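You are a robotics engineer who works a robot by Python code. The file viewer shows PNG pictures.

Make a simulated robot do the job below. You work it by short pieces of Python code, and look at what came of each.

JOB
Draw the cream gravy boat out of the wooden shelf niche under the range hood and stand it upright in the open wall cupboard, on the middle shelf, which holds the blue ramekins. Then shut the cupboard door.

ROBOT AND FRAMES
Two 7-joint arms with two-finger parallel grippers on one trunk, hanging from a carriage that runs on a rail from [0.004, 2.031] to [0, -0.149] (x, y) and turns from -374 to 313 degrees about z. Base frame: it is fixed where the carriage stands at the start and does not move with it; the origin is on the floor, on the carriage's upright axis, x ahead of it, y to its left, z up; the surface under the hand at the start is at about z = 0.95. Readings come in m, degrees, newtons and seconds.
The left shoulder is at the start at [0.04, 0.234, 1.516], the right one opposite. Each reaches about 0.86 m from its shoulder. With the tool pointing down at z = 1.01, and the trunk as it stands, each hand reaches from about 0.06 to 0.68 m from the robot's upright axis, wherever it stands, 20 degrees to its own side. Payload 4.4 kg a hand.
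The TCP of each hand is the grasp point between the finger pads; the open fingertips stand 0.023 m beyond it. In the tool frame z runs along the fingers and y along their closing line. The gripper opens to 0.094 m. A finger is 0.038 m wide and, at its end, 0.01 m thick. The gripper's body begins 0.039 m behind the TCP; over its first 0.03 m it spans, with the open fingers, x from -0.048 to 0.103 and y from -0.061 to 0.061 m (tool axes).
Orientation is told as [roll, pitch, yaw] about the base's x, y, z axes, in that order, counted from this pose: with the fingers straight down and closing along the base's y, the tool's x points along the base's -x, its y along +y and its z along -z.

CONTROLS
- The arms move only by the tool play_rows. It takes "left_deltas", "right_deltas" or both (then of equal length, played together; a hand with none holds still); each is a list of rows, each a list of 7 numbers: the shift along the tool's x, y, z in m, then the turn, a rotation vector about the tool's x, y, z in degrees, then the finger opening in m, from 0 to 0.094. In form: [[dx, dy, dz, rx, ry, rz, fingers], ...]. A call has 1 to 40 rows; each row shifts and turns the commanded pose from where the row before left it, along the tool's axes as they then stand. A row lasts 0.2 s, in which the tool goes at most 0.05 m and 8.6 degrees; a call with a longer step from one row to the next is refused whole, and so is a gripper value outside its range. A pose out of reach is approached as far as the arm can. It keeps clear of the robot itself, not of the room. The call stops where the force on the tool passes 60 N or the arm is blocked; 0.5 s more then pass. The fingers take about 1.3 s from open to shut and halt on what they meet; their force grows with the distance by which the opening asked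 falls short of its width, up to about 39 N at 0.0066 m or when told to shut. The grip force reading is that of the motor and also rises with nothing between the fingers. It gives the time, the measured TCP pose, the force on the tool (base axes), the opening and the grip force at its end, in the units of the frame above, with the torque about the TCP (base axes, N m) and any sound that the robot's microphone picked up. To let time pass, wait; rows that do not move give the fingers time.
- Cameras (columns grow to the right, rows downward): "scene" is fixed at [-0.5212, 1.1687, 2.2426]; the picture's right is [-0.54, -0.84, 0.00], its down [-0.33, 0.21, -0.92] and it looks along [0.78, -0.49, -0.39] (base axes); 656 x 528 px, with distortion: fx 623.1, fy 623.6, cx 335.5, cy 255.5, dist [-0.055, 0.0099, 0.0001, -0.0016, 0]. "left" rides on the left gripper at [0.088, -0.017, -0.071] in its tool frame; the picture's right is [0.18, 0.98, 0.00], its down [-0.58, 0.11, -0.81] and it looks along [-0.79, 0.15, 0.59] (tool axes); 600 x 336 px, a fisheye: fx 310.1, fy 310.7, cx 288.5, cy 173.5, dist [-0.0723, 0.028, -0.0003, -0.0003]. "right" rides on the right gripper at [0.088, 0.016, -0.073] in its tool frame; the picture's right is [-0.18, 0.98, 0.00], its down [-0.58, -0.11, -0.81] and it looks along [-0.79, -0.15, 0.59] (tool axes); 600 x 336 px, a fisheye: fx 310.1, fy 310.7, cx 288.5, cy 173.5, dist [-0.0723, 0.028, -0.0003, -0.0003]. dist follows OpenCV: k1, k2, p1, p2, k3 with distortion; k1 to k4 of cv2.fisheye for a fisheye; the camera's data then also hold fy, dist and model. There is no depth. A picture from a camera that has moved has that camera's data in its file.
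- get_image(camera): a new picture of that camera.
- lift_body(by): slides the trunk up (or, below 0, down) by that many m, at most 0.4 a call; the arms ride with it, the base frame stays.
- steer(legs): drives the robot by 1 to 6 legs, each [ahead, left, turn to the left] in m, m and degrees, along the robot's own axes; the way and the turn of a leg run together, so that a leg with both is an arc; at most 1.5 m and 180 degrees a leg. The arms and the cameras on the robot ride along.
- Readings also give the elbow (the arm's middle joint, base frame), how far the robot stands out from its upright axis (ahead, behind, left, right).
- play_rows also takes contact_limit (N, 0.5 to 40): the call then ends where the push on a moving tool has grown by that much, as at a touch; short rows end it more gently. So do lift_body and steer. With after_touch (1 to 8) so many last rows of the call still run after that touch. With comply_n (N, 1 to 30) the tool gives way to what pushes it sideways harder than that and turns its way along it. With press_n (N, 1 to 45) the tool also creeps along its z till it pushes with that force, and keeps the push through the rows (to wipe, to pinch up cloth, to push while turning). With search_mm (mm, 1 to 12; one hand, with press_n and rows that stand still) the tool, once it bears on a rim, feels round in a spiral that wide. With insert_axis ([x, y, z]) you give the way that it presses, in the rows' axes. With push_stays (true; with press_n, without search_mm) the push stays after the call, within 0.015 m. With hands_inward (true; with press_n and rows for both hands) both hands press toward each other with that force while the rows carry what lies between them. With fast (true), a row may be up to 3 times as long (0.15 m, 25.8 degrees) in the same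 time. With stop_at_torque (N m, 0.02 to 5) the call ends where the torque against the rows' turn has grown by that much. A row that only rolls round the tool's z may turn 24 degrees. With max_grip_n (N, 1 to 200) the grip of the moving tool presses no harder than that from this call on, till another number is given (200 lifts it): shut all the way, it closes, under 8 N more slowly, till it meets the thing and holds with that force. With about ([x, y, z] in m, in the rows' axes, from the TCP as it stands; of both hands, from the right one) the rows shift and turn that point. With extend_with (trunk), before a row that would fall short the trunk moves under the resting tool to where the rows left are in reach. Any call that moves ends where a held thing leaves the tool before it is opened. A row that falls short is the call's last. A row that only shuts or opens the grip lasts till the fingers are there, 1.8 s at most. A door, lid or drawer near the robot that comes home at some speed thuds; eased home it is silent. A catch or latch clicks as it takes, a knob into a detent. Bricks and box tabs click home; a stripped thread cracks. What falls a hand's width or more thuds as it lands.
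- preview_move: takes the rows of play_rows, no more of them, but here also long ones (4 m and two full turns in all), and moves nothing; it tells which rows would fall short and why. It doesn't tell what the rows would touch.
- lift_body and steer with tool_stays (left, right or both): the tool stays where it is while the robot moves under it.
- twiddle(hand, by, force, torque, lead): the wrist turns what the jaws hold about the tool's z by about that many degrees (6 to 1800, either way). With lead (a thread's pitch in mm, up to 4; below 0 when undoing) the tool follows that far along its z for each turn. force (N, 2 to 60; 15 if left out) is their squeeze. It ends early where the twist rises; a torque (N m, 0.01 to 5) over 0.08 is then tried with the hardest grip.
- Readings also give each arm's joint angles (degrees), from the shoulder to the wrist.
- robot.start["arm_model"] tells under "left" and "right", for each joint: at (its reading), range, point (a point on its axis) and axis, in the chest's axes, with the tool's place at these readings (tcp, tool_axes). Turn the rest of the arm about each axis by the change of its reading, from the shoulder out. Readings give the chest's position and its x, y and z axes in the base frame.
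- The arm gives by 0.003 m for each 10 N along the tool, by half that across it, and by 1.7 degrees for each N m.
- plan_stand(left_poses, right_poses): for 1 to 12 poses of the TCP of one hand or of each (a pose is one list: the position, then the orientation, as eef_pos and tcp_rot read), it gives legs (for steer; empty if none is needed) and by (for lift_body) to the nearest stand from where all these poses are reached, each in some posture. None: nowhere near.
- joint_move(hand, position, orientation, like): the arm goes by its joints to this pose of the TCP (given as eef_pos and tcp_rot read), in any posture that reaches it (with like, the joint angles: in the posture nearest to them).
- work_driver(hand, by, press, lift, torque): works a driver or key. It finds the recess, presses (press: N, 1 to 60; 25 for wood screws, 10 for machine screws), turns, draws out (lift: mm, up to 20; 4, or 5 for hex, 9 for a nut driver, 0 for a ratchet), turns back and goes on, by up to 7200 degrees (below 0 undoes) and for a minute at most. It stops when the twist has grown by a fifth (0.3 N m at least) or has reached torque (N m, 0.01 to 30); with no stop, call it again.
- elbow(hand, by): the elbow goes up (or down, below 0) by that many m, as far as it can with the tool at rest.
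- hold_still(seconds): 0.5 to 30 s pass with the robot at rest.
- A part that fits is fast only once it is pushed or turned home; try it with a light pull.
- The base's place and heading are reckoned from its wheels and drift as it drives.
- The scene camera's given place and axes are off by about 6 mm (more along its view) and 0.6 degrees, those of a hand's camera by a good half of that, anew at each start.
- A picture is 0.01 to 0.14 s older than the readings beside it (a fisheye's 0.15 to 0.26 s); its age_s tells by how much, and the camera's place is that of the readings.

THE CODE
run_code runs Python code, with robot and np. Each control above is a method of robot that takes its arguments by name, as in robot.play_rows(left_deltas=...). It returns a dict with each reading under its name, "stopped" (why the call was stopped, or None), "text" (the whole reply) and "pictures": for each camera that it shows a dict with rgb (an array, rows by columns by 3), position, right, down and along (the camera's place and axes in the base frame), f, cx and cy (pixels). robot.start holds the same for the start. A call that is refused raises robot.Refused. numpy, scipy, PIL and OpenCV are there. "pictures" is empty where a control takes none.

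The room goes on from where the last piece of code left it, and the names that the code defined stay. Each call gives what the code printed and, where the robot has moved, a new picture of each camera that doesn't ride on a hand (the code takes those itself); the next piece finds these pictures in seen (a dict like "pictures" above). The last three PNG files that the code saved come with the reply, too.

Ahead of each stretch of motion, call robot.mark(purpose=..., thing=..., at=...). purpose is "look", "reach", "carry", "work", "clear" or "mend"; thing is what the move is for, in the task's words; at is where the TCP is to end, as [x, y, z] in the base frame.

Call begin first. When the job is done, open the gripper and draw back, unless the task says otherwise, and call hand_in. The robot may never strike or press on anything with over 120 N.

Request:
begin()

```text
The code runs in /workdir/runs/start0.
clock: 0.0
left_eef_pos: [0.42, 0.4422, 1.7802]
left_tcp_rot: [0.0, 0.0, 0.1]
left_ft_force: [-0.3, 0.3, 0.1]
left_ft_torque: [0.01, 0.02, 0.0]
left_opening: 0.0939
left_grasp_force: 0.1
left_joint angles: [-12.4, 138.8, 31.5, 70.7, 134.2, -112.8, 9.6]
left_elbow: [0.1304, 0.4668, 1.7955]
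right_eef_pos: [0.4476, 0.0192, 1.7004]
right_tcp_rot: [0.0, -0.2, 0.0]
right_ft_force: [0.8, 1.1, 0.2]
right_ft_torque: [0.02, -0.02, 0.02]
right_opening: 0.0939
right_grasp_force: 0.0
right_joint angles: [121.7, 8.4, -76.3, 75.4, 118.2, -113.5, 76.9]
right_elbow: [0.3532, -0.2599, 1.7197]
trunk travel left (down, up): [-0.653, 0.117]
robot x, y, heading: [-0.0003, 0.0013, 0.2]
stands out: [0.496, 0.094, 0.549, 0.334]
chest position: [-0.0008, -0.0001, 1.515]
chest axes: [[1.0, 0.0, 0.0], [0.0, 1.0, 0.0], [0.0, 0.0, 1.0]]
at 0 s; pictures: scene
```

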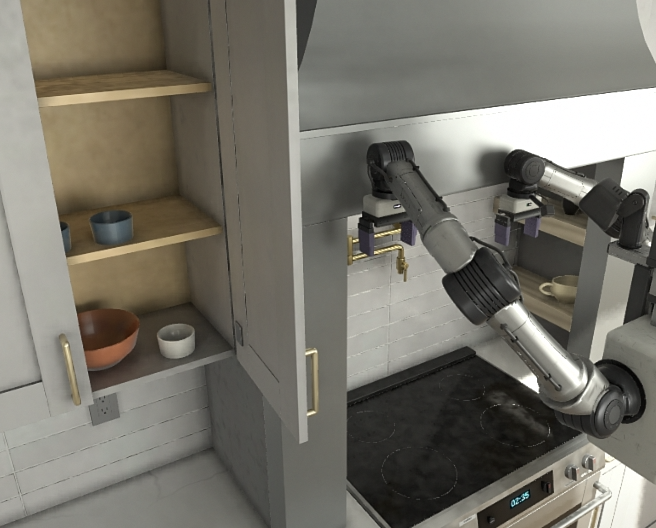

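```python
from PIL import Image
import cv2, json
print({k:(v if k not in('pictures','arm_model') else '..') for k,v in robot.start.items()})
print(robot.start['arm_model'])
P={}
for c in ['scene','left','right']:
    r=robot.get_image(camera=c)
    p=r['pictures'][c];P[c]=p
    print(c,{k:v for k,v in p.items() if k!='rgb'})
    im=Image.fromarray(p['rgb']); im.resize((im.width*2,im.height*2),Image.LANCZOS).save(c+'.png')
```

```text
{'stopped': None, 'text': 'clock: 0.0\nleft_eef_pos: [0.42, 0.4422, 1.7802]\nleft_tcp_rot: [0.0, 0.0, 0.1]\nleft_ft_force: [-0.3, 0.3, 0.1]\nleft_ft_torque: [0.01, 0.02, 0.0]\nleft_opening: 0.0939\nleft_grasp_force: 0.1\nleft_joint angles: [-12.4, 138.8, 31.5, 70.7, 134.2, -112.8, 9.6]\nleft_elbow: [0.1304, 0.4668, 1.7955]\nright_eef_pos: [0.4476, 0.0192, 1.7004]\nright_tcp_rot: [0.0, -0.2, 0.0]\nright_ft_force: [0.8, 1.1, 0.2]\nright_ft_torque: [0.02, -0.02, 0.02]\nright_opening: 0.0939\nright_grasp_force: 0.0\nright_joint angles: [121.7, 8.4, -76.3, 75.4, 118.2, -113.5, 76.9]\nright_elbow: [0.3532, -0.2599, 1.7197]\ntrunk travel left (down, up): [-0.653, 0.117]\nrobot x, y, heading: [-0.0003, 0.0013, 0.2]\nstands out: [0.496, 0.094, 0.549, 0.334]\nchest position: [-0.0008, -0.0001, 1.515]\nchest axes: [[1.0, 0.0, 0.0], [0.0, 1.0, 0.0], [0.0, 0.0, 1.0]]', 'clock': 0.0, 'left_eef_pos': [0.42, 0.4422, 1.7802], 'left_tcp_rot': [0.0, 0.0, 0.1], 'left_ft_force': [-0.3, 0.3, 0.1], 'left_ft_torque': [0.01, 0.02, 0.0], 'left_opening': 0.0939, 'left_grasp_force': 0.1, 'left_joint angles': [-12.4, 138.8, 31.5, 70.7, 134.2, -112.8, 9.6], 'left_elbow': [0.1304, 0.4668, 1.7955], 'right_eef_pos': [0.4476, 0.0192, 1.7004], 'right_tcp_rot': [0.0, -0.2, 0.0], 'right_ft_force': [0.8, 1.1, 0.2], 'right_ft_torque': [0.02, -0.02, 0.02], 'right_opening': 0.0939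, 'right_grasp_force': 0.0, 'right_joint angles': [121.7, 8.4, -76.3, 75.4, 118.2, -113.5, 76.9], 'right_elbow': [0.3532, -0.2599, 1.7197], 'trunk travel left (down, up)': [-0.653, 0.117], 'robot x, y, heading': [-0.0003, 0.0013, 0.2], 'stands out': [0.496, 0.094, 0.549, 0.334], 'chest position': [-0.0008, -0.0001, 1.515], 'chest axes': [[1.0, 0.0, 0.0], [0.0, 1.0, 0.0], [0.0, 0.0, 1.0]], 'pictures': '..', 'arm_model': '..'}
{'left': {'at': [-12.37, 138.81, 31.52, 70.7, 134.24, -112.78, 9.65], 'range': [[-66.0, 170.0], [-23.0, 147.0], [-147.0, 147.0], [2.0, 144.0], [-164.0, 164.0], [-115.0, 115.0], [-172.0, 172.0]], 'point': [[0.04, 0.1614, 0.0], [0.04, 0.2344, 0.0], [0.0581, 0.3083, 0.0826], [0.1287, 0.4687, 0.2801], [0.2188, 0.4761, 0.3406], [0.4199, 0.4421, 0.4265], [0.4199, 0.4421, 0.3715]], 'axis': [[0.0, -1.0, 0.0], [0.9768, 0.0, -0.2142], [-0.1612, -0.6585, -0.7351], [0.3904, 0.6416, -0.6603], [-0.9088, 0.1537, -0.388], [-0.1667, -0.986, -0.0001], [-0.0009, 0.0, 1.0]], 'slides': [False, False, False, False, False, False, False], 'tcp': [0.42, 0.4421, 0.2645], 'tool_axes': [[-1.0, -0.0008, -0.0009], [-0.0008, 1.0, -0.0001], [0.0009, 0.0, -1.0]]}, 'right': {'at': [121.69, 8.44, -76.25, 75.45, 118.21, -113.51, 76.89], 'range': [[-66.0, 170.0], [-23.0, 147.0], [-147.0, 147.0], [2.0, 144.0], [-164.0, 164.0], [-115.0, 115.0], [-172.0, 172.0]], 'point': [[0.04, -0.1614, 0.0], [0.04, -0.2343, 0.0], [0.1346, -0.2508, 0.0584], [0.3551, -0.2593, 0.2033], [0.4023, -0.1782, 0.2584], [0.4484, 0.0194, 0.3466], [0.4484, 0.0194, 0.2916]], 'axis': [[0.0, -1.0, 0.0], [0.5253, 0.0, -0.8509], [0.8417, -0.1468, 0.5196], [-0.5399, -0.2351, 0.8082], [0.2081, 0.8931, 0.3988], [0.9739, -0.2269, -0.0002], [-0.0002, -0.0001, -1.0]], 'slides': [False, False, False, False, False, False, False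], 'tcp': [0.4483, 0.0194, 0.1846], 'tool_axes': [[-1.0, 0.0, 0.0002], [0.0, 1.0, -0.0001], [-0.0002, -0.0001, -1.0]]}}
scene {'position': array([-0.5212,  1.1687,  2.2426]), 'right': array([-0.5358, -0.8444,  0.    ]), 'down': array([-0.3329,  0.2112, -0.919 ]), 'along': array([ 0.776 , -0.4924, -0.3942]), 'f': 623.1, 'cx': 335.5, 'cy': 255.5, 'fy': 623.6, 'dist': array([-0.055 ,  0.0099,  0.0001, -0.0016,  0.    ]), 'model': 'radial', 'age_s': 0.039}
left {'position': array([0.331 , 0.4245, 1.8527]), 'right': array([-1.842e-01,  9.829e-01, -6.000e-04]), 'down': array([0.579, 0.109, 0.808]), 'along': array([ 0.7943,  0.1485, -0.5891]), 'f': 310.1, 'cx': 288.5, 'cy': 173.5, 'fy': 310.7, 'dist': array([-0.0723,  0.028 , -0.0003, -0.0003]), 'model': 'fisheye', 'age_s': 0.179}
right {'position': array([0.362 , 0.0367, 1.773 ]), 'right': array([1.842e-01, 9.829e-01, 2.000e-04]), 'down': array([ 0.5822, -0.1093,  0.8058]), 'along': array([ 0.792 , -0.1483, -0.5923]), 'f': 310.1, 'cx': 288.5, 'cy': 173.5, 'fy': 310.7, 'dist': array([-0.0723,  0.028 , -0.0003, -0.0003]), 'model': 'fisheye', 'age_s': 0.187}
at 0 s; pictures: scene.png, left.png, right.png
```

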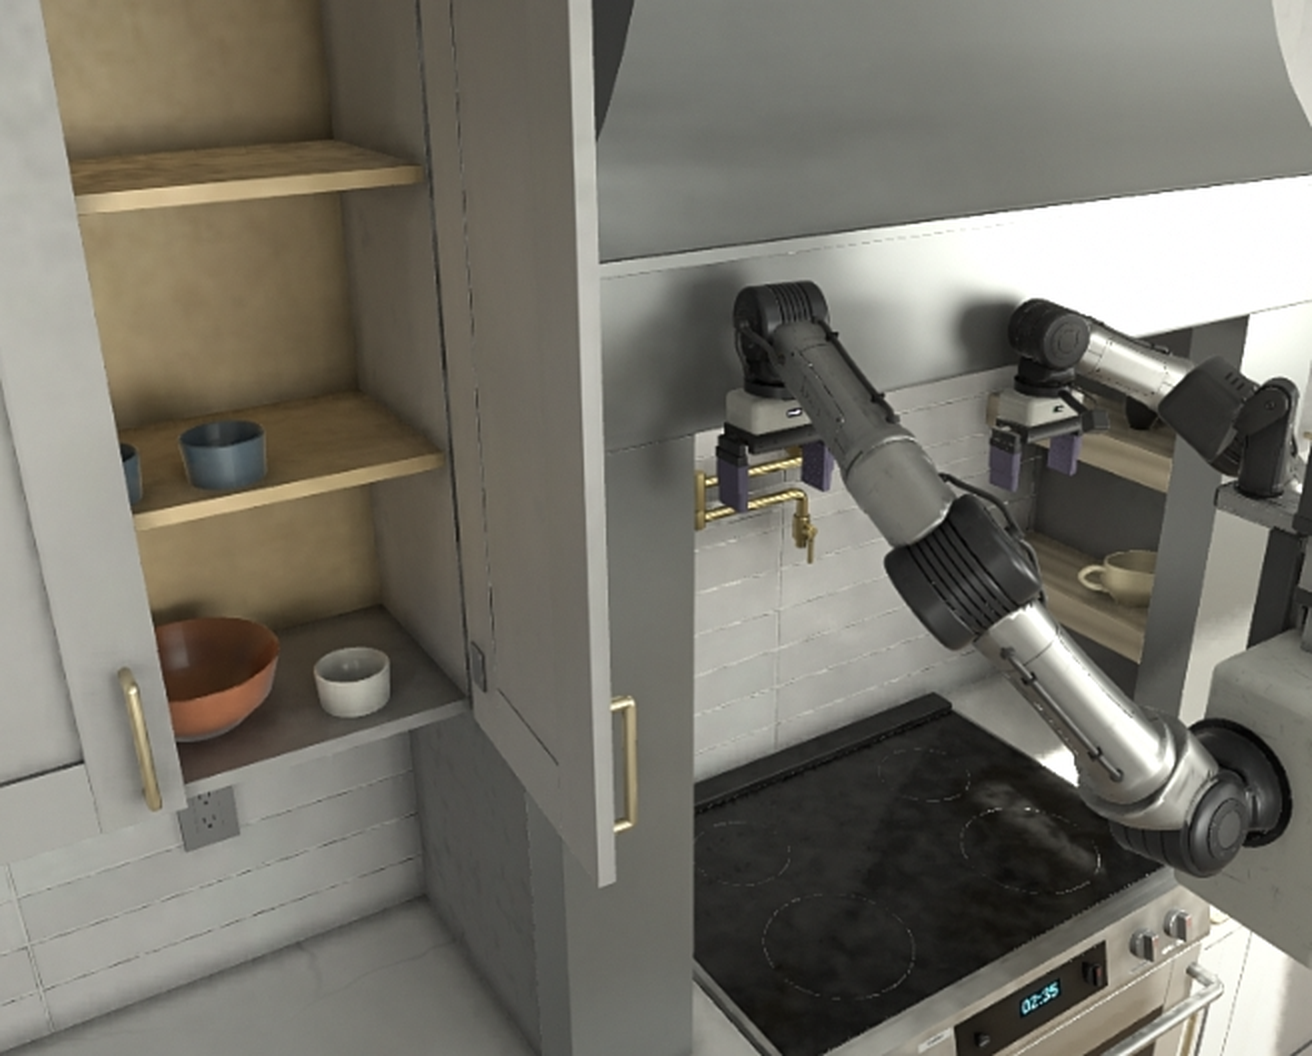

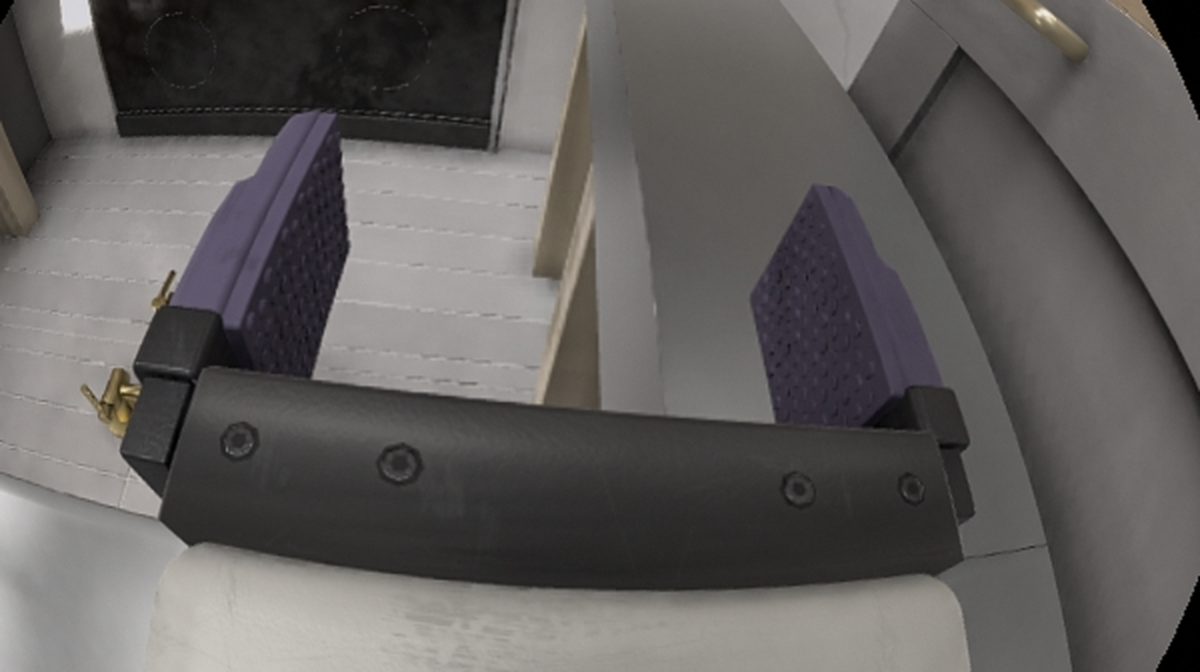

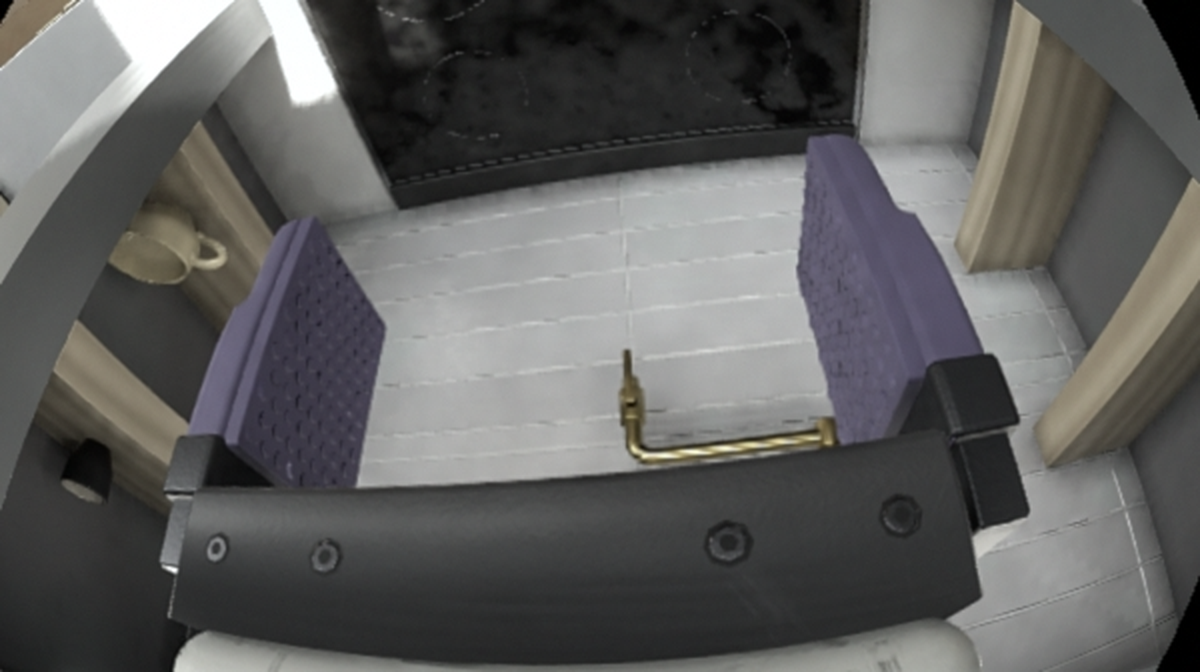

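```python
from scipy.spatial.transform import Rotation as Rot
np.set_printoptions(precision=4,suppress=True,linewidth=160)
def K(p): return np.array([[p['f'],0,p['cx']],[0,p['fy'],p['cy']],[0,0,1.]])
def Rc(p): return np.stack([p['right'],p['down'],p['along']],1)
def ray(p,uv):
    a=np.array(uv,float).reshape(1,1,2)
    if p['model']=='fisheye':
        x=(uv[0]-p['cx'])/p['f'];y=(uv[1]-p['cy'])/p['fy'];td=np.hypot(x,y);t=td;k=p['dist']
        for _ in range(20):
            t=t-(t*(1+k[0]*t**2+k[1]*t**4+k[2]*t**6+k[3]*t**8)-td)/(1+3*k[0]*t**2+5*k[1]*t**4+7*k[2]*t**6+9*k[3]*t**8)
        d=np.array([np.sin(t)*x/max(td,1e-9),np.sin(t)*y/max(td,1e-9),np.cos(t)])
    else:
        n=cv2.undistortPoints(a,K(p),np.array(p['dist'])).ravel(); d=np.array([n[0],n[1],1])
    d=Rc(p)@d
    return np.array(p['position']),d/np.linalg.norm(d)
def proj(p,X):
    X=np.atleast_2d(np.array(X,float)); c=(X-p['position'])@np.linalg.inv(Rc(p)).T
    if p['model']=='fisheye':
        r=np.hypot(c[:,0],c[:,1]);t=np.arctan2(r,c[:,2]);k=p['dist']
        td=t*(1+k[0]*t**2+k[1]*t**4+k[2]*t**6+k[3]*t**8)
        return np.stack([p['cx']+p['f']*td*c[:,0]/r,p['cy']+p['fy']*td*c[:,1]/r],1)
    return cv2.projectPoints(c,np.zeros(3),np.zeros(3),K(p),np.array(p['dist']))[0].reshape(-1,2)
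def onplane(p,uv,ax,val):
    o,d=ray(p,uv);return o+d*(val-o[ax])/d[ax]
def tri(*obs):
    A=np.zeros((3,3));b=np.zeros(3);rs=[ray(p,uv) for p,uv in obs]
    for o,d in rs:
        M=np.eye(3)-np.outer(d,d);A+=M;b+=M@o
    X=np.linalg.solve(A,b)
    return X,[round(float(np.linalg.norm(np.cross(X-o,d))),4) for o,d in rs]
def crop(p,box,s,name,flip=False,grid=20,gain=1.0,pts=None):
    x0,y0,x1,y1=box
    a=np.clip(p['rgb'][y0:y1,x0:x1].astype(float)*gain,0,255).astype(np.uint8)
    a=cv2.resize(a,None,fx=s,fy=s,interpolation=cv2.INTER_CUBIC)
    if pts is not None:
        for u,v in pts: cv2.circle(a,(int((u-x0+.5)*s),int((v-y0+.5)*s)),2,(255,0,0),-1)
    if flip:a=np.ascontiguousarray(a[::-1,::-1])
    H,W=a.shape[:2]
    if grid:
        for x in range((x0//grid+1)*grid,x1,grid):
            X=int((x-x0+.5)*s); X=W-X if flip else X
            cv2.line(a,(X,0),(X,8),(255,255,0),1);cv2.putText(a,str(x),(X-12,22),0,0.4,(255,60,60),1)
            for y in range((y0//grid+1)*grid,y1,grid):
                Y=int((y-y0+.5)*s);Y=H-Y if flip else Y
                cv2.circle(a,(X,Y),1,(0,255,255),-1)
        for y in range((y0//grid+1)*grid,y1,grid):
            Y=int((y-y0+.5)*s);Y=H-Y if flip else Y
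            cv2.line(a,(0,Y),(8,Y),(255,255,0),1);cv2.putText(a,str(y),(10,Y+4),0,0.4,(255,60,60),1)
    Image.fromarray(a).save(name)
P0=dict(P)
crop(P['scene'],(490,150,640,370),6,'a.png',grid=10)
crop(P['right'],(0,0,200,280),5,'b.png',flip=True,grid=10)
crop(P['scene'],(20,50,350,460),3,'c.png')
```

```text
at 0 s; pictures: a.png, b.png, c.png
```

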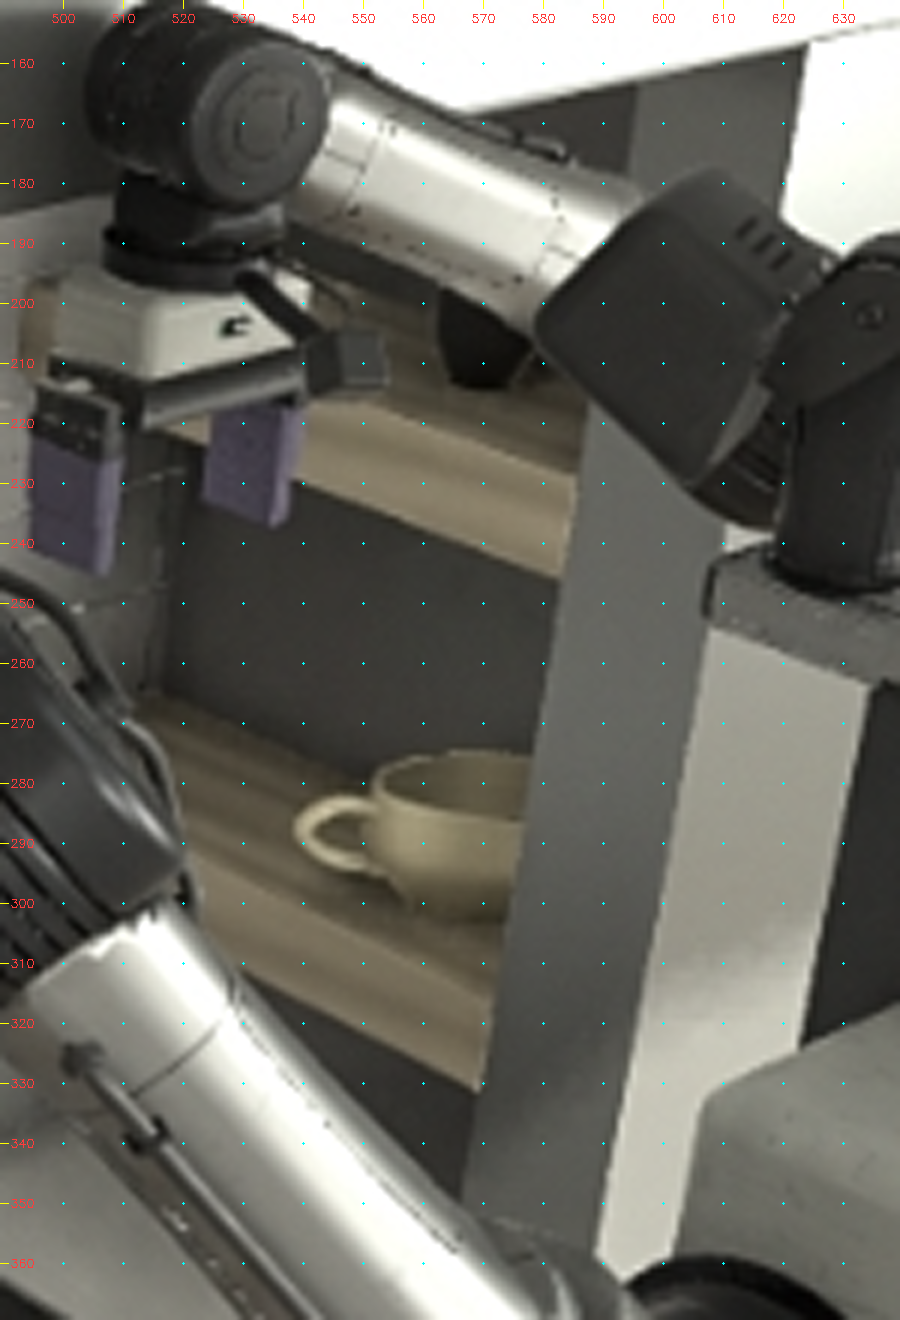

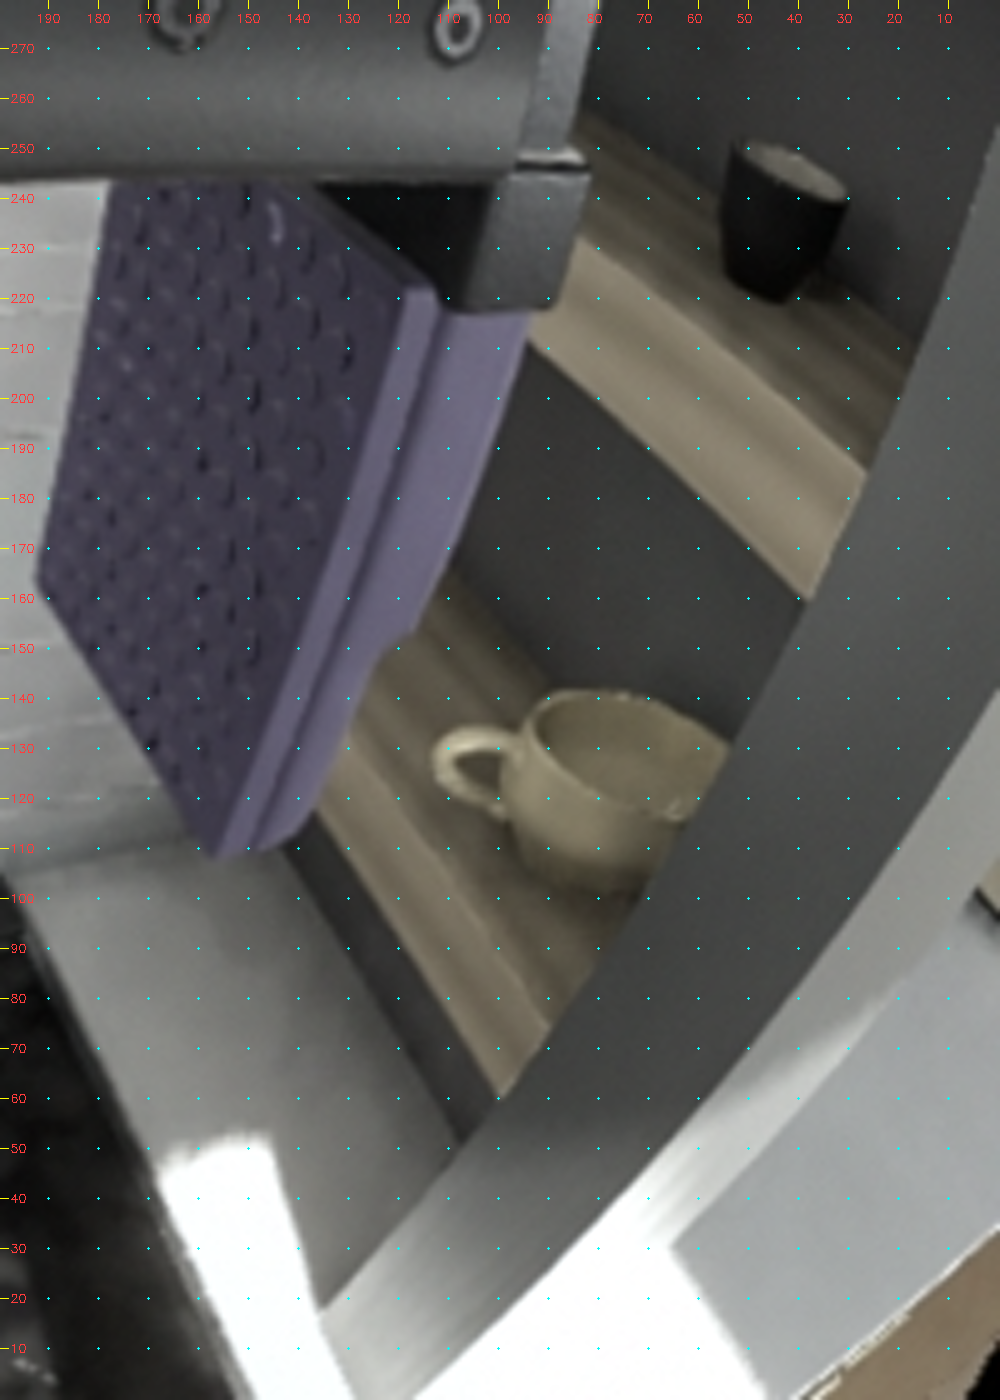

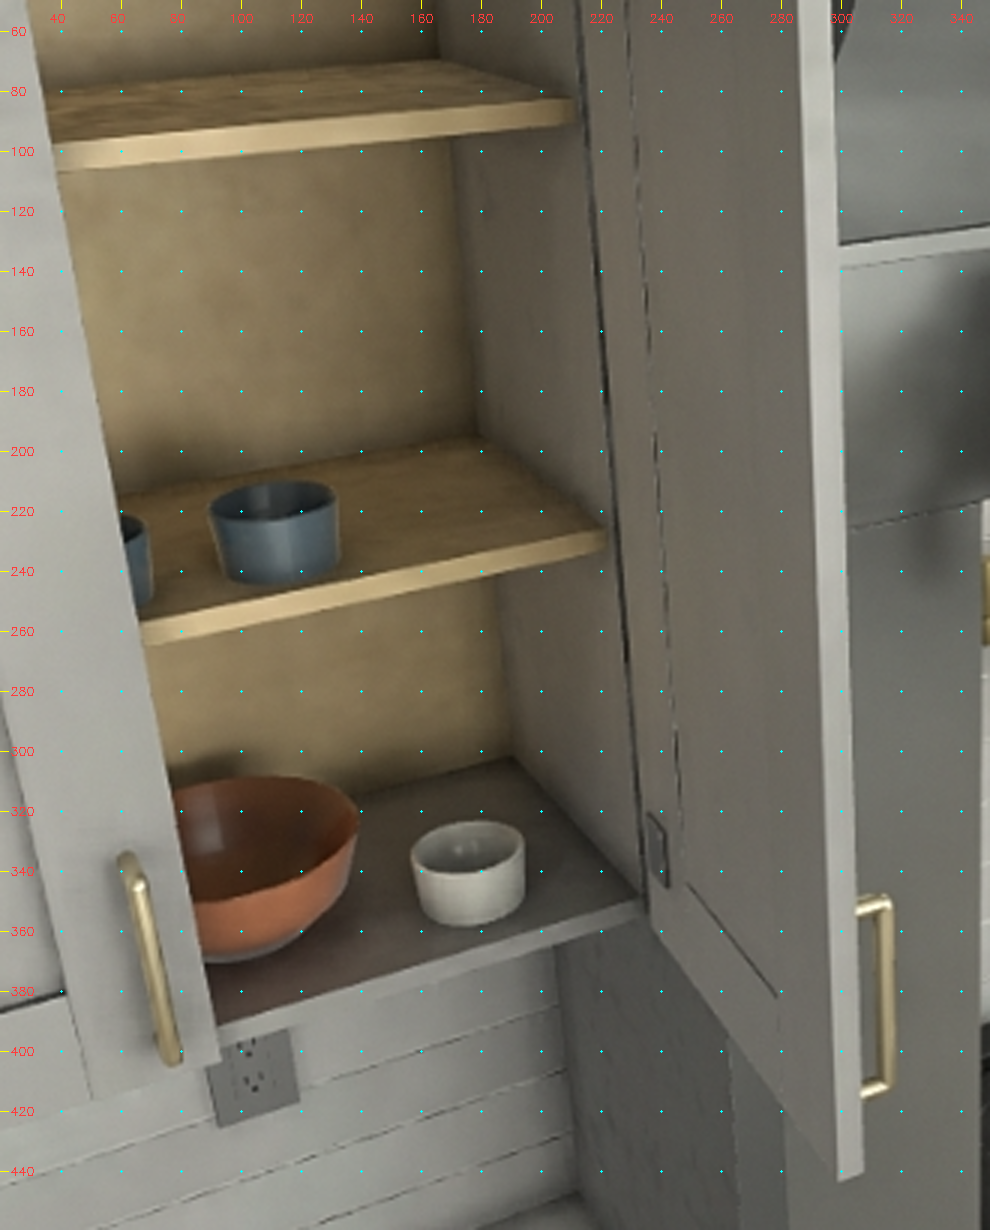

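```python
S,L,R=P0['scene'],P0['left'],P0['right']
print('handle outer',tri((S,(538.7,287.5)),(R,(113,126))))
print('handle top join',tri((S,(552,283.5)),(R,(96,131))))
print('black cup base',tri((S,(569.5,214)),(R,(46,219.5))))
print('faucet tip',tri((S,(405.5,280.5)),(R,(313.2,175)),(L,(86,135.5))))
print('stove back right corner (top)',tri((S,(467,346)),(R,(200,104.5)),(L,(59.5,67))))
print('stove back left',tri((R,(427,69)),(L,(244,74))))
for nm,p,uv in [('counter/wall/left niche',R,(484,72)),('cnt wall',R,(440,72)),('cnt wall',R,(170,111)),('cnt wall right corner',L,(26,69)),('cnt niche wall',R,(143,110)),('cnt niche wall',R,(107,52)),('pillar base inner',R,(136,16)),('scene counter corner',S,(212,448)),('scene cnt', S,(265,524)),('scene cnt wall', S,(30,514))]:
    print(nm,onplane(p,uv,2,0.95),onplane(p,uv,2,0.92))
crop(L,(380,0,600,300),4,'a.png',flip=True,grid=10)
crop(L,(220,0,400,240),5,'b.png',flip=True,grid=10)
crop(R,(400,0,600,300),4,'c.png',flip=True,grid=10)
```

```text
handle outer (array([ 0.7375, -0.4745,  1.2874]), [0.0024, 0.0024])
handle top join (array([ 0.7394, -0.5453,  1.2839]), [0.0008, 0.0008])
black cup base (array([ 0.648 , -0.4539,  1.595 ]), [0.0049, 0.0049])
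faucet tip (array([ 0.9094, -0.0127,  1.3707]), [0.0064, 0.0039, 0.0055])
stove back right corner (top) (array([ 0.9849, -0.4052,  0.954 ]), [0.007, 0.006, 0.0089])
stove back left (array([0.9529, 0.3876, 0.9821]), [0.0094, 0.0094])
counter/wall/left niche [0.9827 0.6431 0.95  ] [1.0053 0.6652 0.92  ]
cnt wall [0.9797 0.452  0.95  ] [1.0022 0.4671 0.92  ]
cnt wall [ 0.9932 -0.5327  0.95  ] [ 1.0162 -0.5534  0.92  ]
cnt wall right corner [ 0.9894 -0.6422  0.95  ] [ 1.0113 -0.6777  0.92  ]
cnt niche wall [ 0.9569 -0.6415  0.95  ] [ 0.9786 -0.6662  0.92  ]
cnt niche wall [ 0.6687 -0.645   0.95  ] [ 0.6799 -0.6699  0.92  ]
pillar base inner [ 0.5882 -0.4748  0.95  ] [ 0.5965 -0.4935  0.92  ]
scene counter corner [0.9608 0.6772 0.95  ] [0.9952 0.6658 0.92  ]
scene cnt [0.6058 0.6733 0.95  ] [0.632  0.6618 0.92  ]
scene cnt wall [0.9695 1.1998 0.95  ] [1.0041 1.2005 0.92  ]
at 0 s; pictures: a.png, b.png, c.png
```

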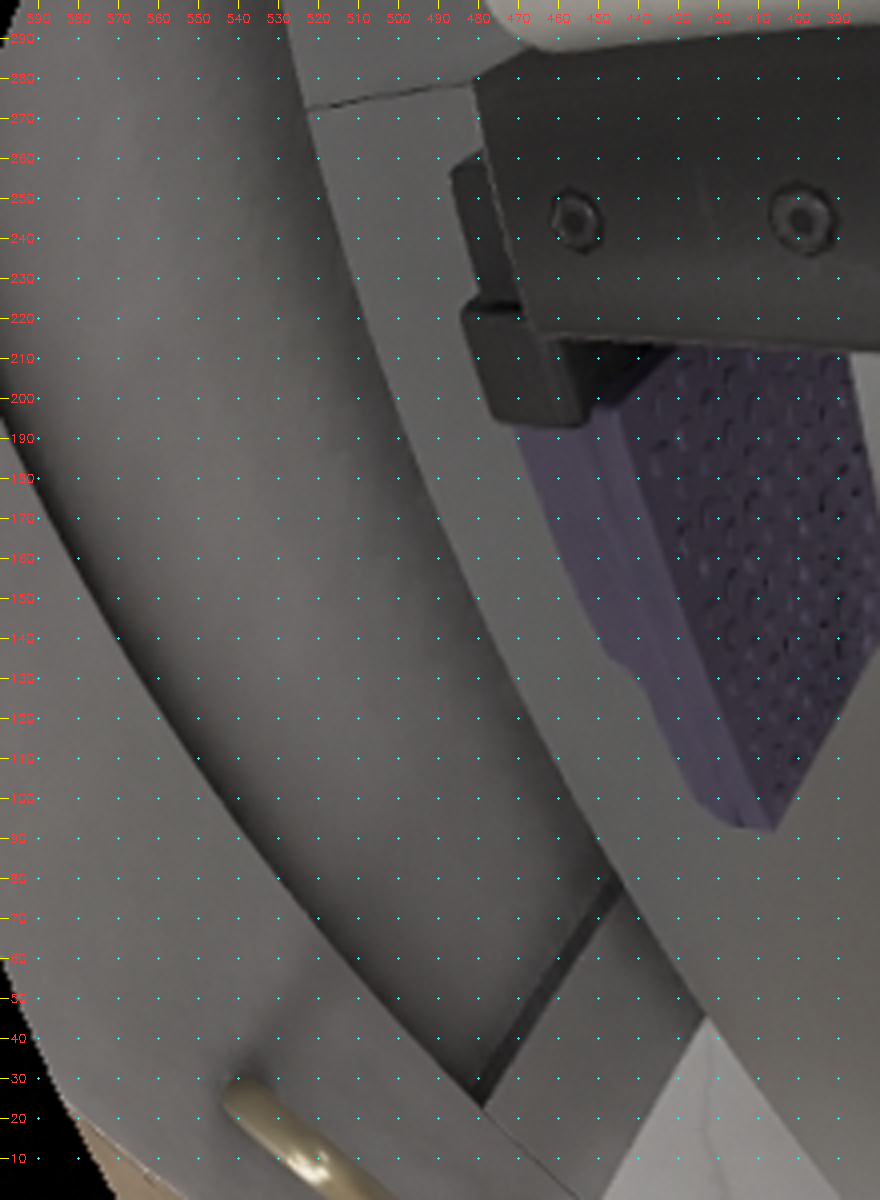

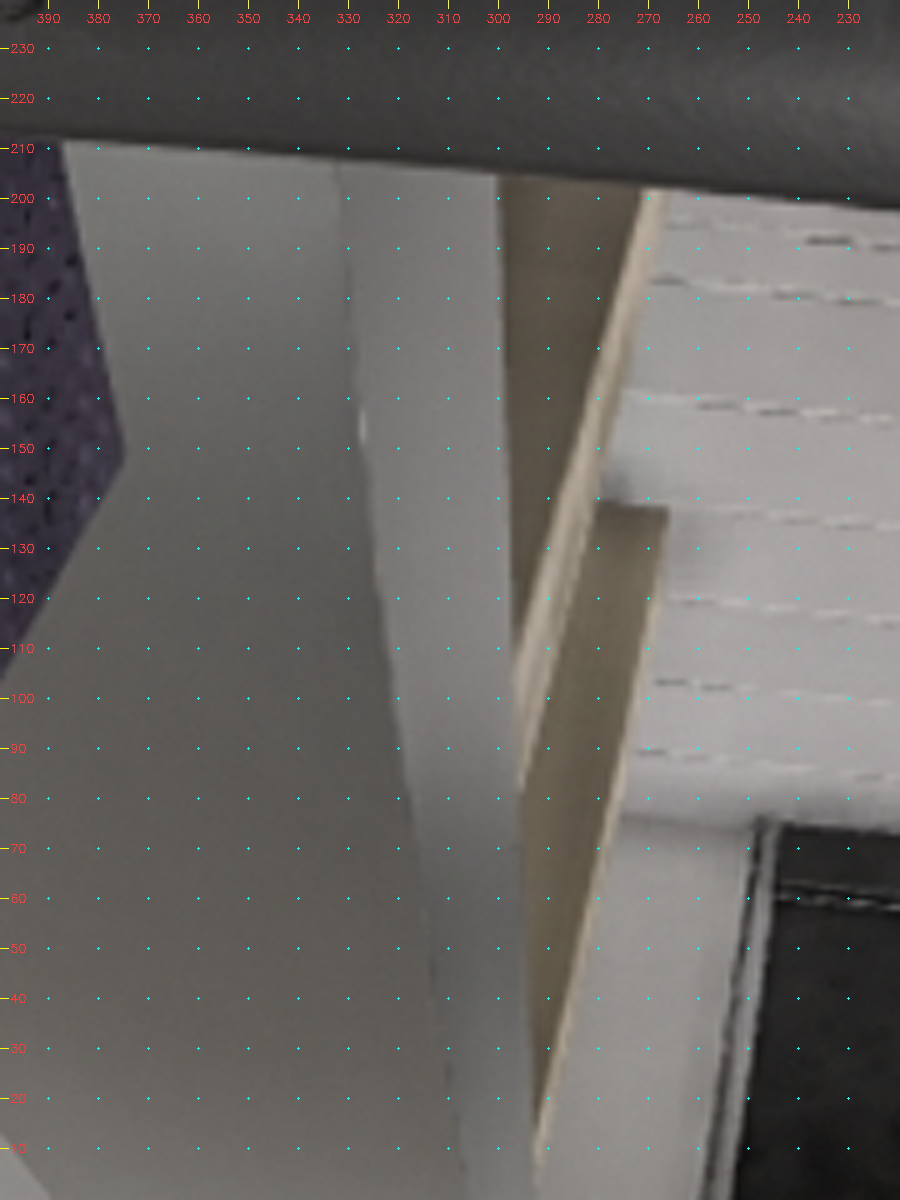

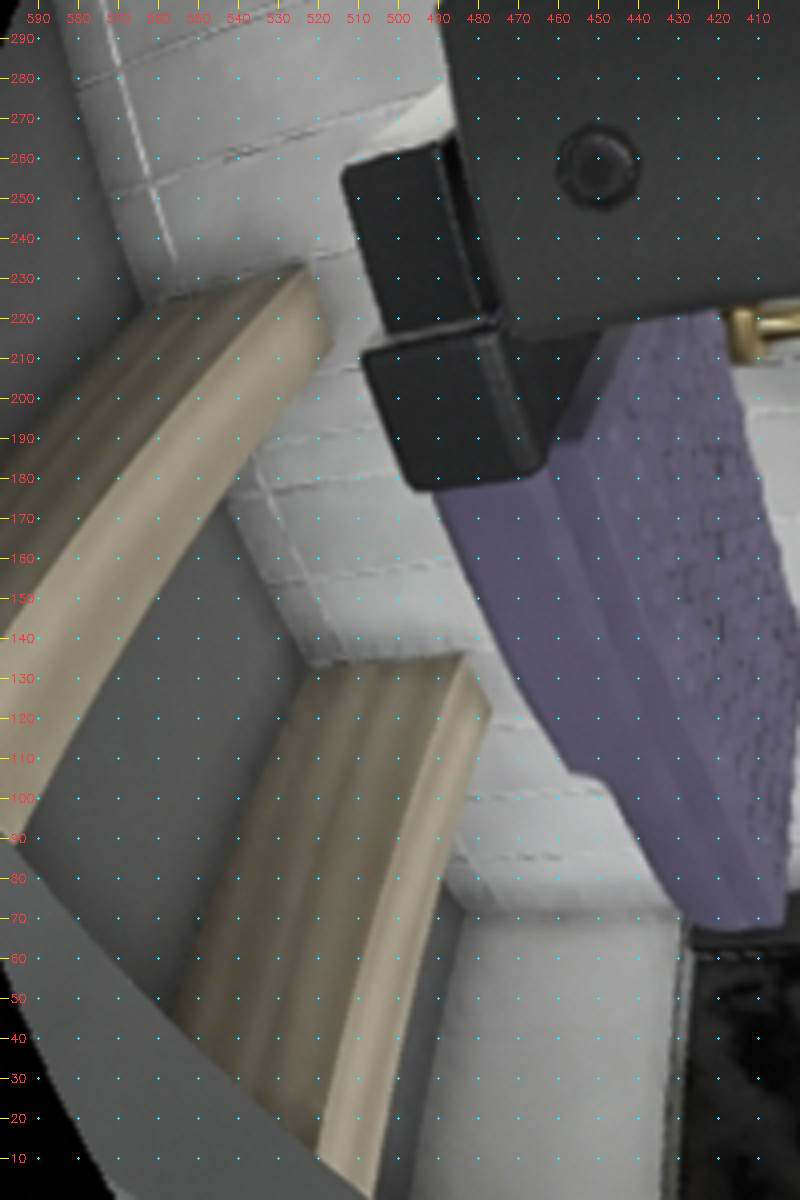

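```python
WX=0.985
for nm,p,uv in [('Lniche up shelf top front',R,(523.5,234)),('up bottom front',R,(516.5,213)),('up top back',R,(563,224)),('low top front',R,(483,136)),('low bot front',R,(477,122)),('low top back',R,(523,133)),('low top front L',L,(266,138)),('R niche low shelf L',L,(13,118)),('R niche low shelf L bot',L,(19,108)),
  ('S low shelf back corner',S,(515,265)),('S cupboard btm back corner',S,(190,302)),('S mid shelf back corner',S,(180,195)),('S top shelf back',S,(166,70))]:
    print(nm,onplane(p,uv,0,WX),onplane(p,uv,0,WX-0.02))
for nm,p,uv in [('low shelf top edge',R,(90,73)),('low shelf top edge',R,(129,132)),('low shelf bot',R,(99,60)),('low bot',R,(136,118)),('up top',R,(27,185)),('up top',R,(84,232)),('up bot',R,(38,160)),('up bot',R,(93,211)),
   ('S low top',S,(571,317)),('S low top',S,(525,294)),('S low bot',S,(569,331)),('S low bot',S,(530,311)),('S up top',S,(585,229)),('S up top',S,(545,214)),('S up bot',S,(582,246)),('S up bot',S,(540,229))]:
    print(nm,onplane(p,uv,1,-0.48),onplane(p,uv,1,-0.5))
for nm,p,uv in [('pillar inner back',R,(38,160)),('pillar inner back',R,(99,60)),('pillar inner front',R,(10,130)),('pif',R,(70,51)),('S pib',S,(582,246)),('S pib',S,(569,331)),('S pif',S,(601,300)),('S pif hood',S,(624,157)),('S pib hood',S,(595.5,163))]:
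    print(nm,onplane(p,uv,1,-0.475),onplane(p,uv,1,-0.49))
for nm,p,uv in [('L pillar inner front',L,(326,140)),('L pib',L,(298,140)),('R pib',R,(560,47)),('R pib',R,(520,11)),('S pif',S,(347,300)),('S pif hood',S,(346,217))]:
    print(nm,onplane(p,uv,1,0.475),onplane(p,uv,1,0.49))
```

```text
Lniche up shelf top front [0.985  0.4909 1.5635] [0.965  0.4763 1.5702]
up bottom front [0.985  0.4906 1.5048] [0.965  0.4761 1.5134]
up top back [0.985  0.6408 1.5663] [0.965  0.6214 1.5729]
low top front [0.985  0.4857 1.251 ] [0.965  0.4713 1.2678]
low bot front [0.985  0.4894 1.1949] [0.965  0.4749 1.2134]
low top back [0.985  0.6466 1.2528] [0.965  0.627  1.2695]
low top front L [0.985  0.4811 1.2508] [0.965  0.4793 1.2692]
R niche low shelf L [ 0.985  -0.4749  1.2556] [ 0.965  -0.4474  1.2739]
R niche low shelf L bot [ 0.985  -0.479   1.2034] [ 0.965  -0.4514  1.2232]
S low shelf back corner [ 0.985  -0.6268  1.2437] [ 0.965 -0.603  1.257]
S cupboard btm back corner [0.985  0.6892 1.4471] [0.965  0.6956 1.4577]
S mid shelf back corner [0.985  0.6866 1.7556] [0.965 0.693 1.762]
S top shelf back [0.985  0.6909 2.0679] [0.965  0.6972 2.0702]
low shelf top edge [ 0.5915 -0.48    1.2451] [ 0.6003 -0.5     1.2246]
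low shelf top edge [ 0.7999 -0.48    1.2488] [ 0.8168 -0.5     1.2286]
low shelf bot [ 0.5899 -0.48    1.1925] [ 0.5988 -0.5     1.17  ]
low bot [ 0.8028 -0.48    1.1921] [ 0.8198 -0.5     1.1696]
up top [ 0.5939 -0.48    1.5608] [ 0.6029 -0.5     1.5525]
up top [ 0.7716 -0.48    1.5602] [ 0.7875 -0.5     1.552 ]
up bot [ 0.5924 -0.48    1.5054] [ 0.6013 -0.5     1.495 ]
up bot [ 0.7793 -0.48    1.5039] [ 0.7955 -0.5     1.4935]
S low top [ 0.5968 -0.48    1.2338] [ 0.6103 -0.5     1.2216]
S low top [ 0.8    -0.48    1.2342] [ 0.816 -0.5    1.222]
S low bot [ 0.5952 -0.48    1.1805] [ 0.6087 -0.5     1.1676]
S low bot [ 0.7676 -0.48    1.1794] [ 0.7833 -0.5     1.1665]
S up top [ 0.5999 -0.48    1.5491] [ 0.6135 -0.5     1.5406]
S up top [ 0.7613 -0.48    1.551 ] [ 0.7769 -0.5     1.5426]
S up bot [ 0.6005 -0.48    1.4906] [ 0.6142 -0.5     1.4815]
S up bot [ 0.7735 -0.48    1.4932] [ 0.7892 -0.5     1.4841]
pillar inner back [ 0.5902 -0.475   1.508 ] [ 0.5969 -0.49    1.5002]
pillar inner back [ 0.5877 -0.475   1.1981] [ 0.5944 -0.49    1.1813]
pillar inner front [ 0.5044 -0.475   1.5085] [ 0.5086 -0.49    1.5007]
pif [ 0.5076 -0.475   1.2676] [ 0.5119 -0.49    1.2528]
S pib [ 0.5971 -0.475   1.4929] [ 0.6074 -0.49    1.4861]
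S pib [ 0.5918 -0.475   1.1837] [ 0.6019 -0.49    1.1741]
S pif [ 0.4963 -0.475   1.343 ] [ 0.5056 -0.49    1.3347]
S pif hood [ 0.5067 -0.475   1.8031] [ 0.5161 -0.49    1.7991]
S pib hood [ 0.5973 -0.475   1.7646] [ 0.6075 -0.49    1.7603]
L pillar inner front [0.4704 0.475  1.7195] [0.5118 0.49   1.6799]
L pib [0.5506 0.475  1.648 ] [0.6158 0.49   1.5872]
R pib [0.5787 0.475  1.4043] [0.5861 0.49   1.3916]
R pib [0.5807 0.475  1.2649] [0.5881 0.49   1.2475]
S pif [0.5235 0.475  1.5955] [0.5009 0.49   1.6095]
S pif hood [0.53   0.475  1.7922] [0.5073 0.49   1.8019]
at 0 s; pictures: none, as the robot has not moved
```

```python
for nm,uv,z in [('mid front R',(221,225.5),1.76),('mid front L',(67,257.5),1.76),('ramekin base front',(113,244),1.76),('ramekin L',(94,238),1.76),('ramekin R',(133,235),1.76),('ram2 R',(70,245),1.76),
  ('btm front R',(233,348),1.455),('btm front L',(92,389),1.455),('top front R',(210,82),2.07),('top front L',(38,97),2.07),
  ('door hinge btm',(237,358),1.435),('door tip btm in',(299.5,443),1.435),('door tip btm out',(307.5,440.5),1.435),('closed door btm right',(93,403),1.435),('closed door btm',(20,425),1.435)]:
    print(nm,onplane(S,uv,2,z),onplane(S,uv,2,z+0.012))
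print('handle top post', tri((S,(305.5,352)),(L,(539,26))))
for nm,p,uv,z in [('boat base',R,(82,102),1.25),('boat base',R,(94,107),1.25),('boat base S',S,(566,303),1.238),('rim near handle',R,(94,131),1.315),('rim far',R,(75,141),1.315),('rim near',R,(72,116),1.315),('rim',R,(54,131),1.315),('handle',R,(113,126),1.29),('S handle',S,(538.7,287.5),1.278),('S rim',S,(551.5,279),1.303),('S rim',S,(577,275),1.303),('S rim',S,(576,286),1.303)]:
    print(nm,onplane(p,uv,2,z))
crop(R,(45,90,125,150),12,'a.png',flip=True,grid=10,gain=1.4)
crop(S,(530,265,590,315),16,'b.png',grid=10,gain=1.4)
crop(L,(0,0,120,260),4,'c.png',flip=True,grid=10,gain=1.3)
```

```text
mid front R [0.7071 0.6898 1.76  ] [0.6765 0.7017 1.772 ]
mid front L [0.7032 1.0169 1.76  ] [0.6728 1.0206 1.772 ]
ramekin base front [0.7258 0.9215 1.76  ] [0.6948 0.9276 1.772 ]
ramekin L [0.7821 0.9472 1.76  ] [0.7497 0.9527 1.772 ]
ramekin R [0.7546 0.8719 1.76  ] [0.7229 0.8792 1.772 ]
ram2 R [0.7685 0.9987 1.76  ] [0.7365 1.0029 1.772 ]
btm front R [0.6878 0.6911 1.455 ] [0.6694 0.6984 1.467 ]
btm front L [0.6948 1.0173 1.455 ] [0.6763 1.0196 1.467 ]
top front R [0.7104 0.6892 2.07  ] [0.6248 0.7225 2.082 ]
top front L [0.7094 1.0169 2.07  ] [0.6238 1.0274 2.082 ]
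door hinge btm [0.6719 0.6893 1.435 ] [0.6541 0.6964 1.447 ]
door tip btm in [0.328  0.7123 1.435 ] [0.3154 0.7191 1.447 ]
door tip btm out [0.326  0.6955 1.435 ] [0.3134 0.7026 1.447 ]
closed door btm right [0.6722 1.0235 1.435 ] [0.6545 1.0257 1.447 ]
closed door btm [0.6746 1.1686 1.435 ] [0.6568 1.1686 1.447 ]
handle top post (array([0.3531, 0.6817, 1.6189]), [0.0016, 0.0016])
boat base [ 0.6583 -0.5597  1.25  ]
boat base [ 0.6862 -0.5323  1.25  ]
boat base S [ 0.6681 -0.5421  1.238 ]
rim near handle [ 0.7133 -0.5153  1.315 ]
rim far [ 0.7271 -0.6079  1.315 ]
rim near [ 0.6483 -0.5482  1.315 ]
rim [ 0.6724 -0.6553  1.315 ]
handle [ 0.7338 -0.4735  1.29  ]
S handle [ 0.7515 -0.4888  1.278 ]
S rim [ 0.7402 -0.5383  1.303 ]
S rim [ 0.7126 -0.6438  1.303 ]
S rim [ 0.6558 -0.5654  1.303 ]
at 0 s; pictures: a.png, b.png, c.png
```

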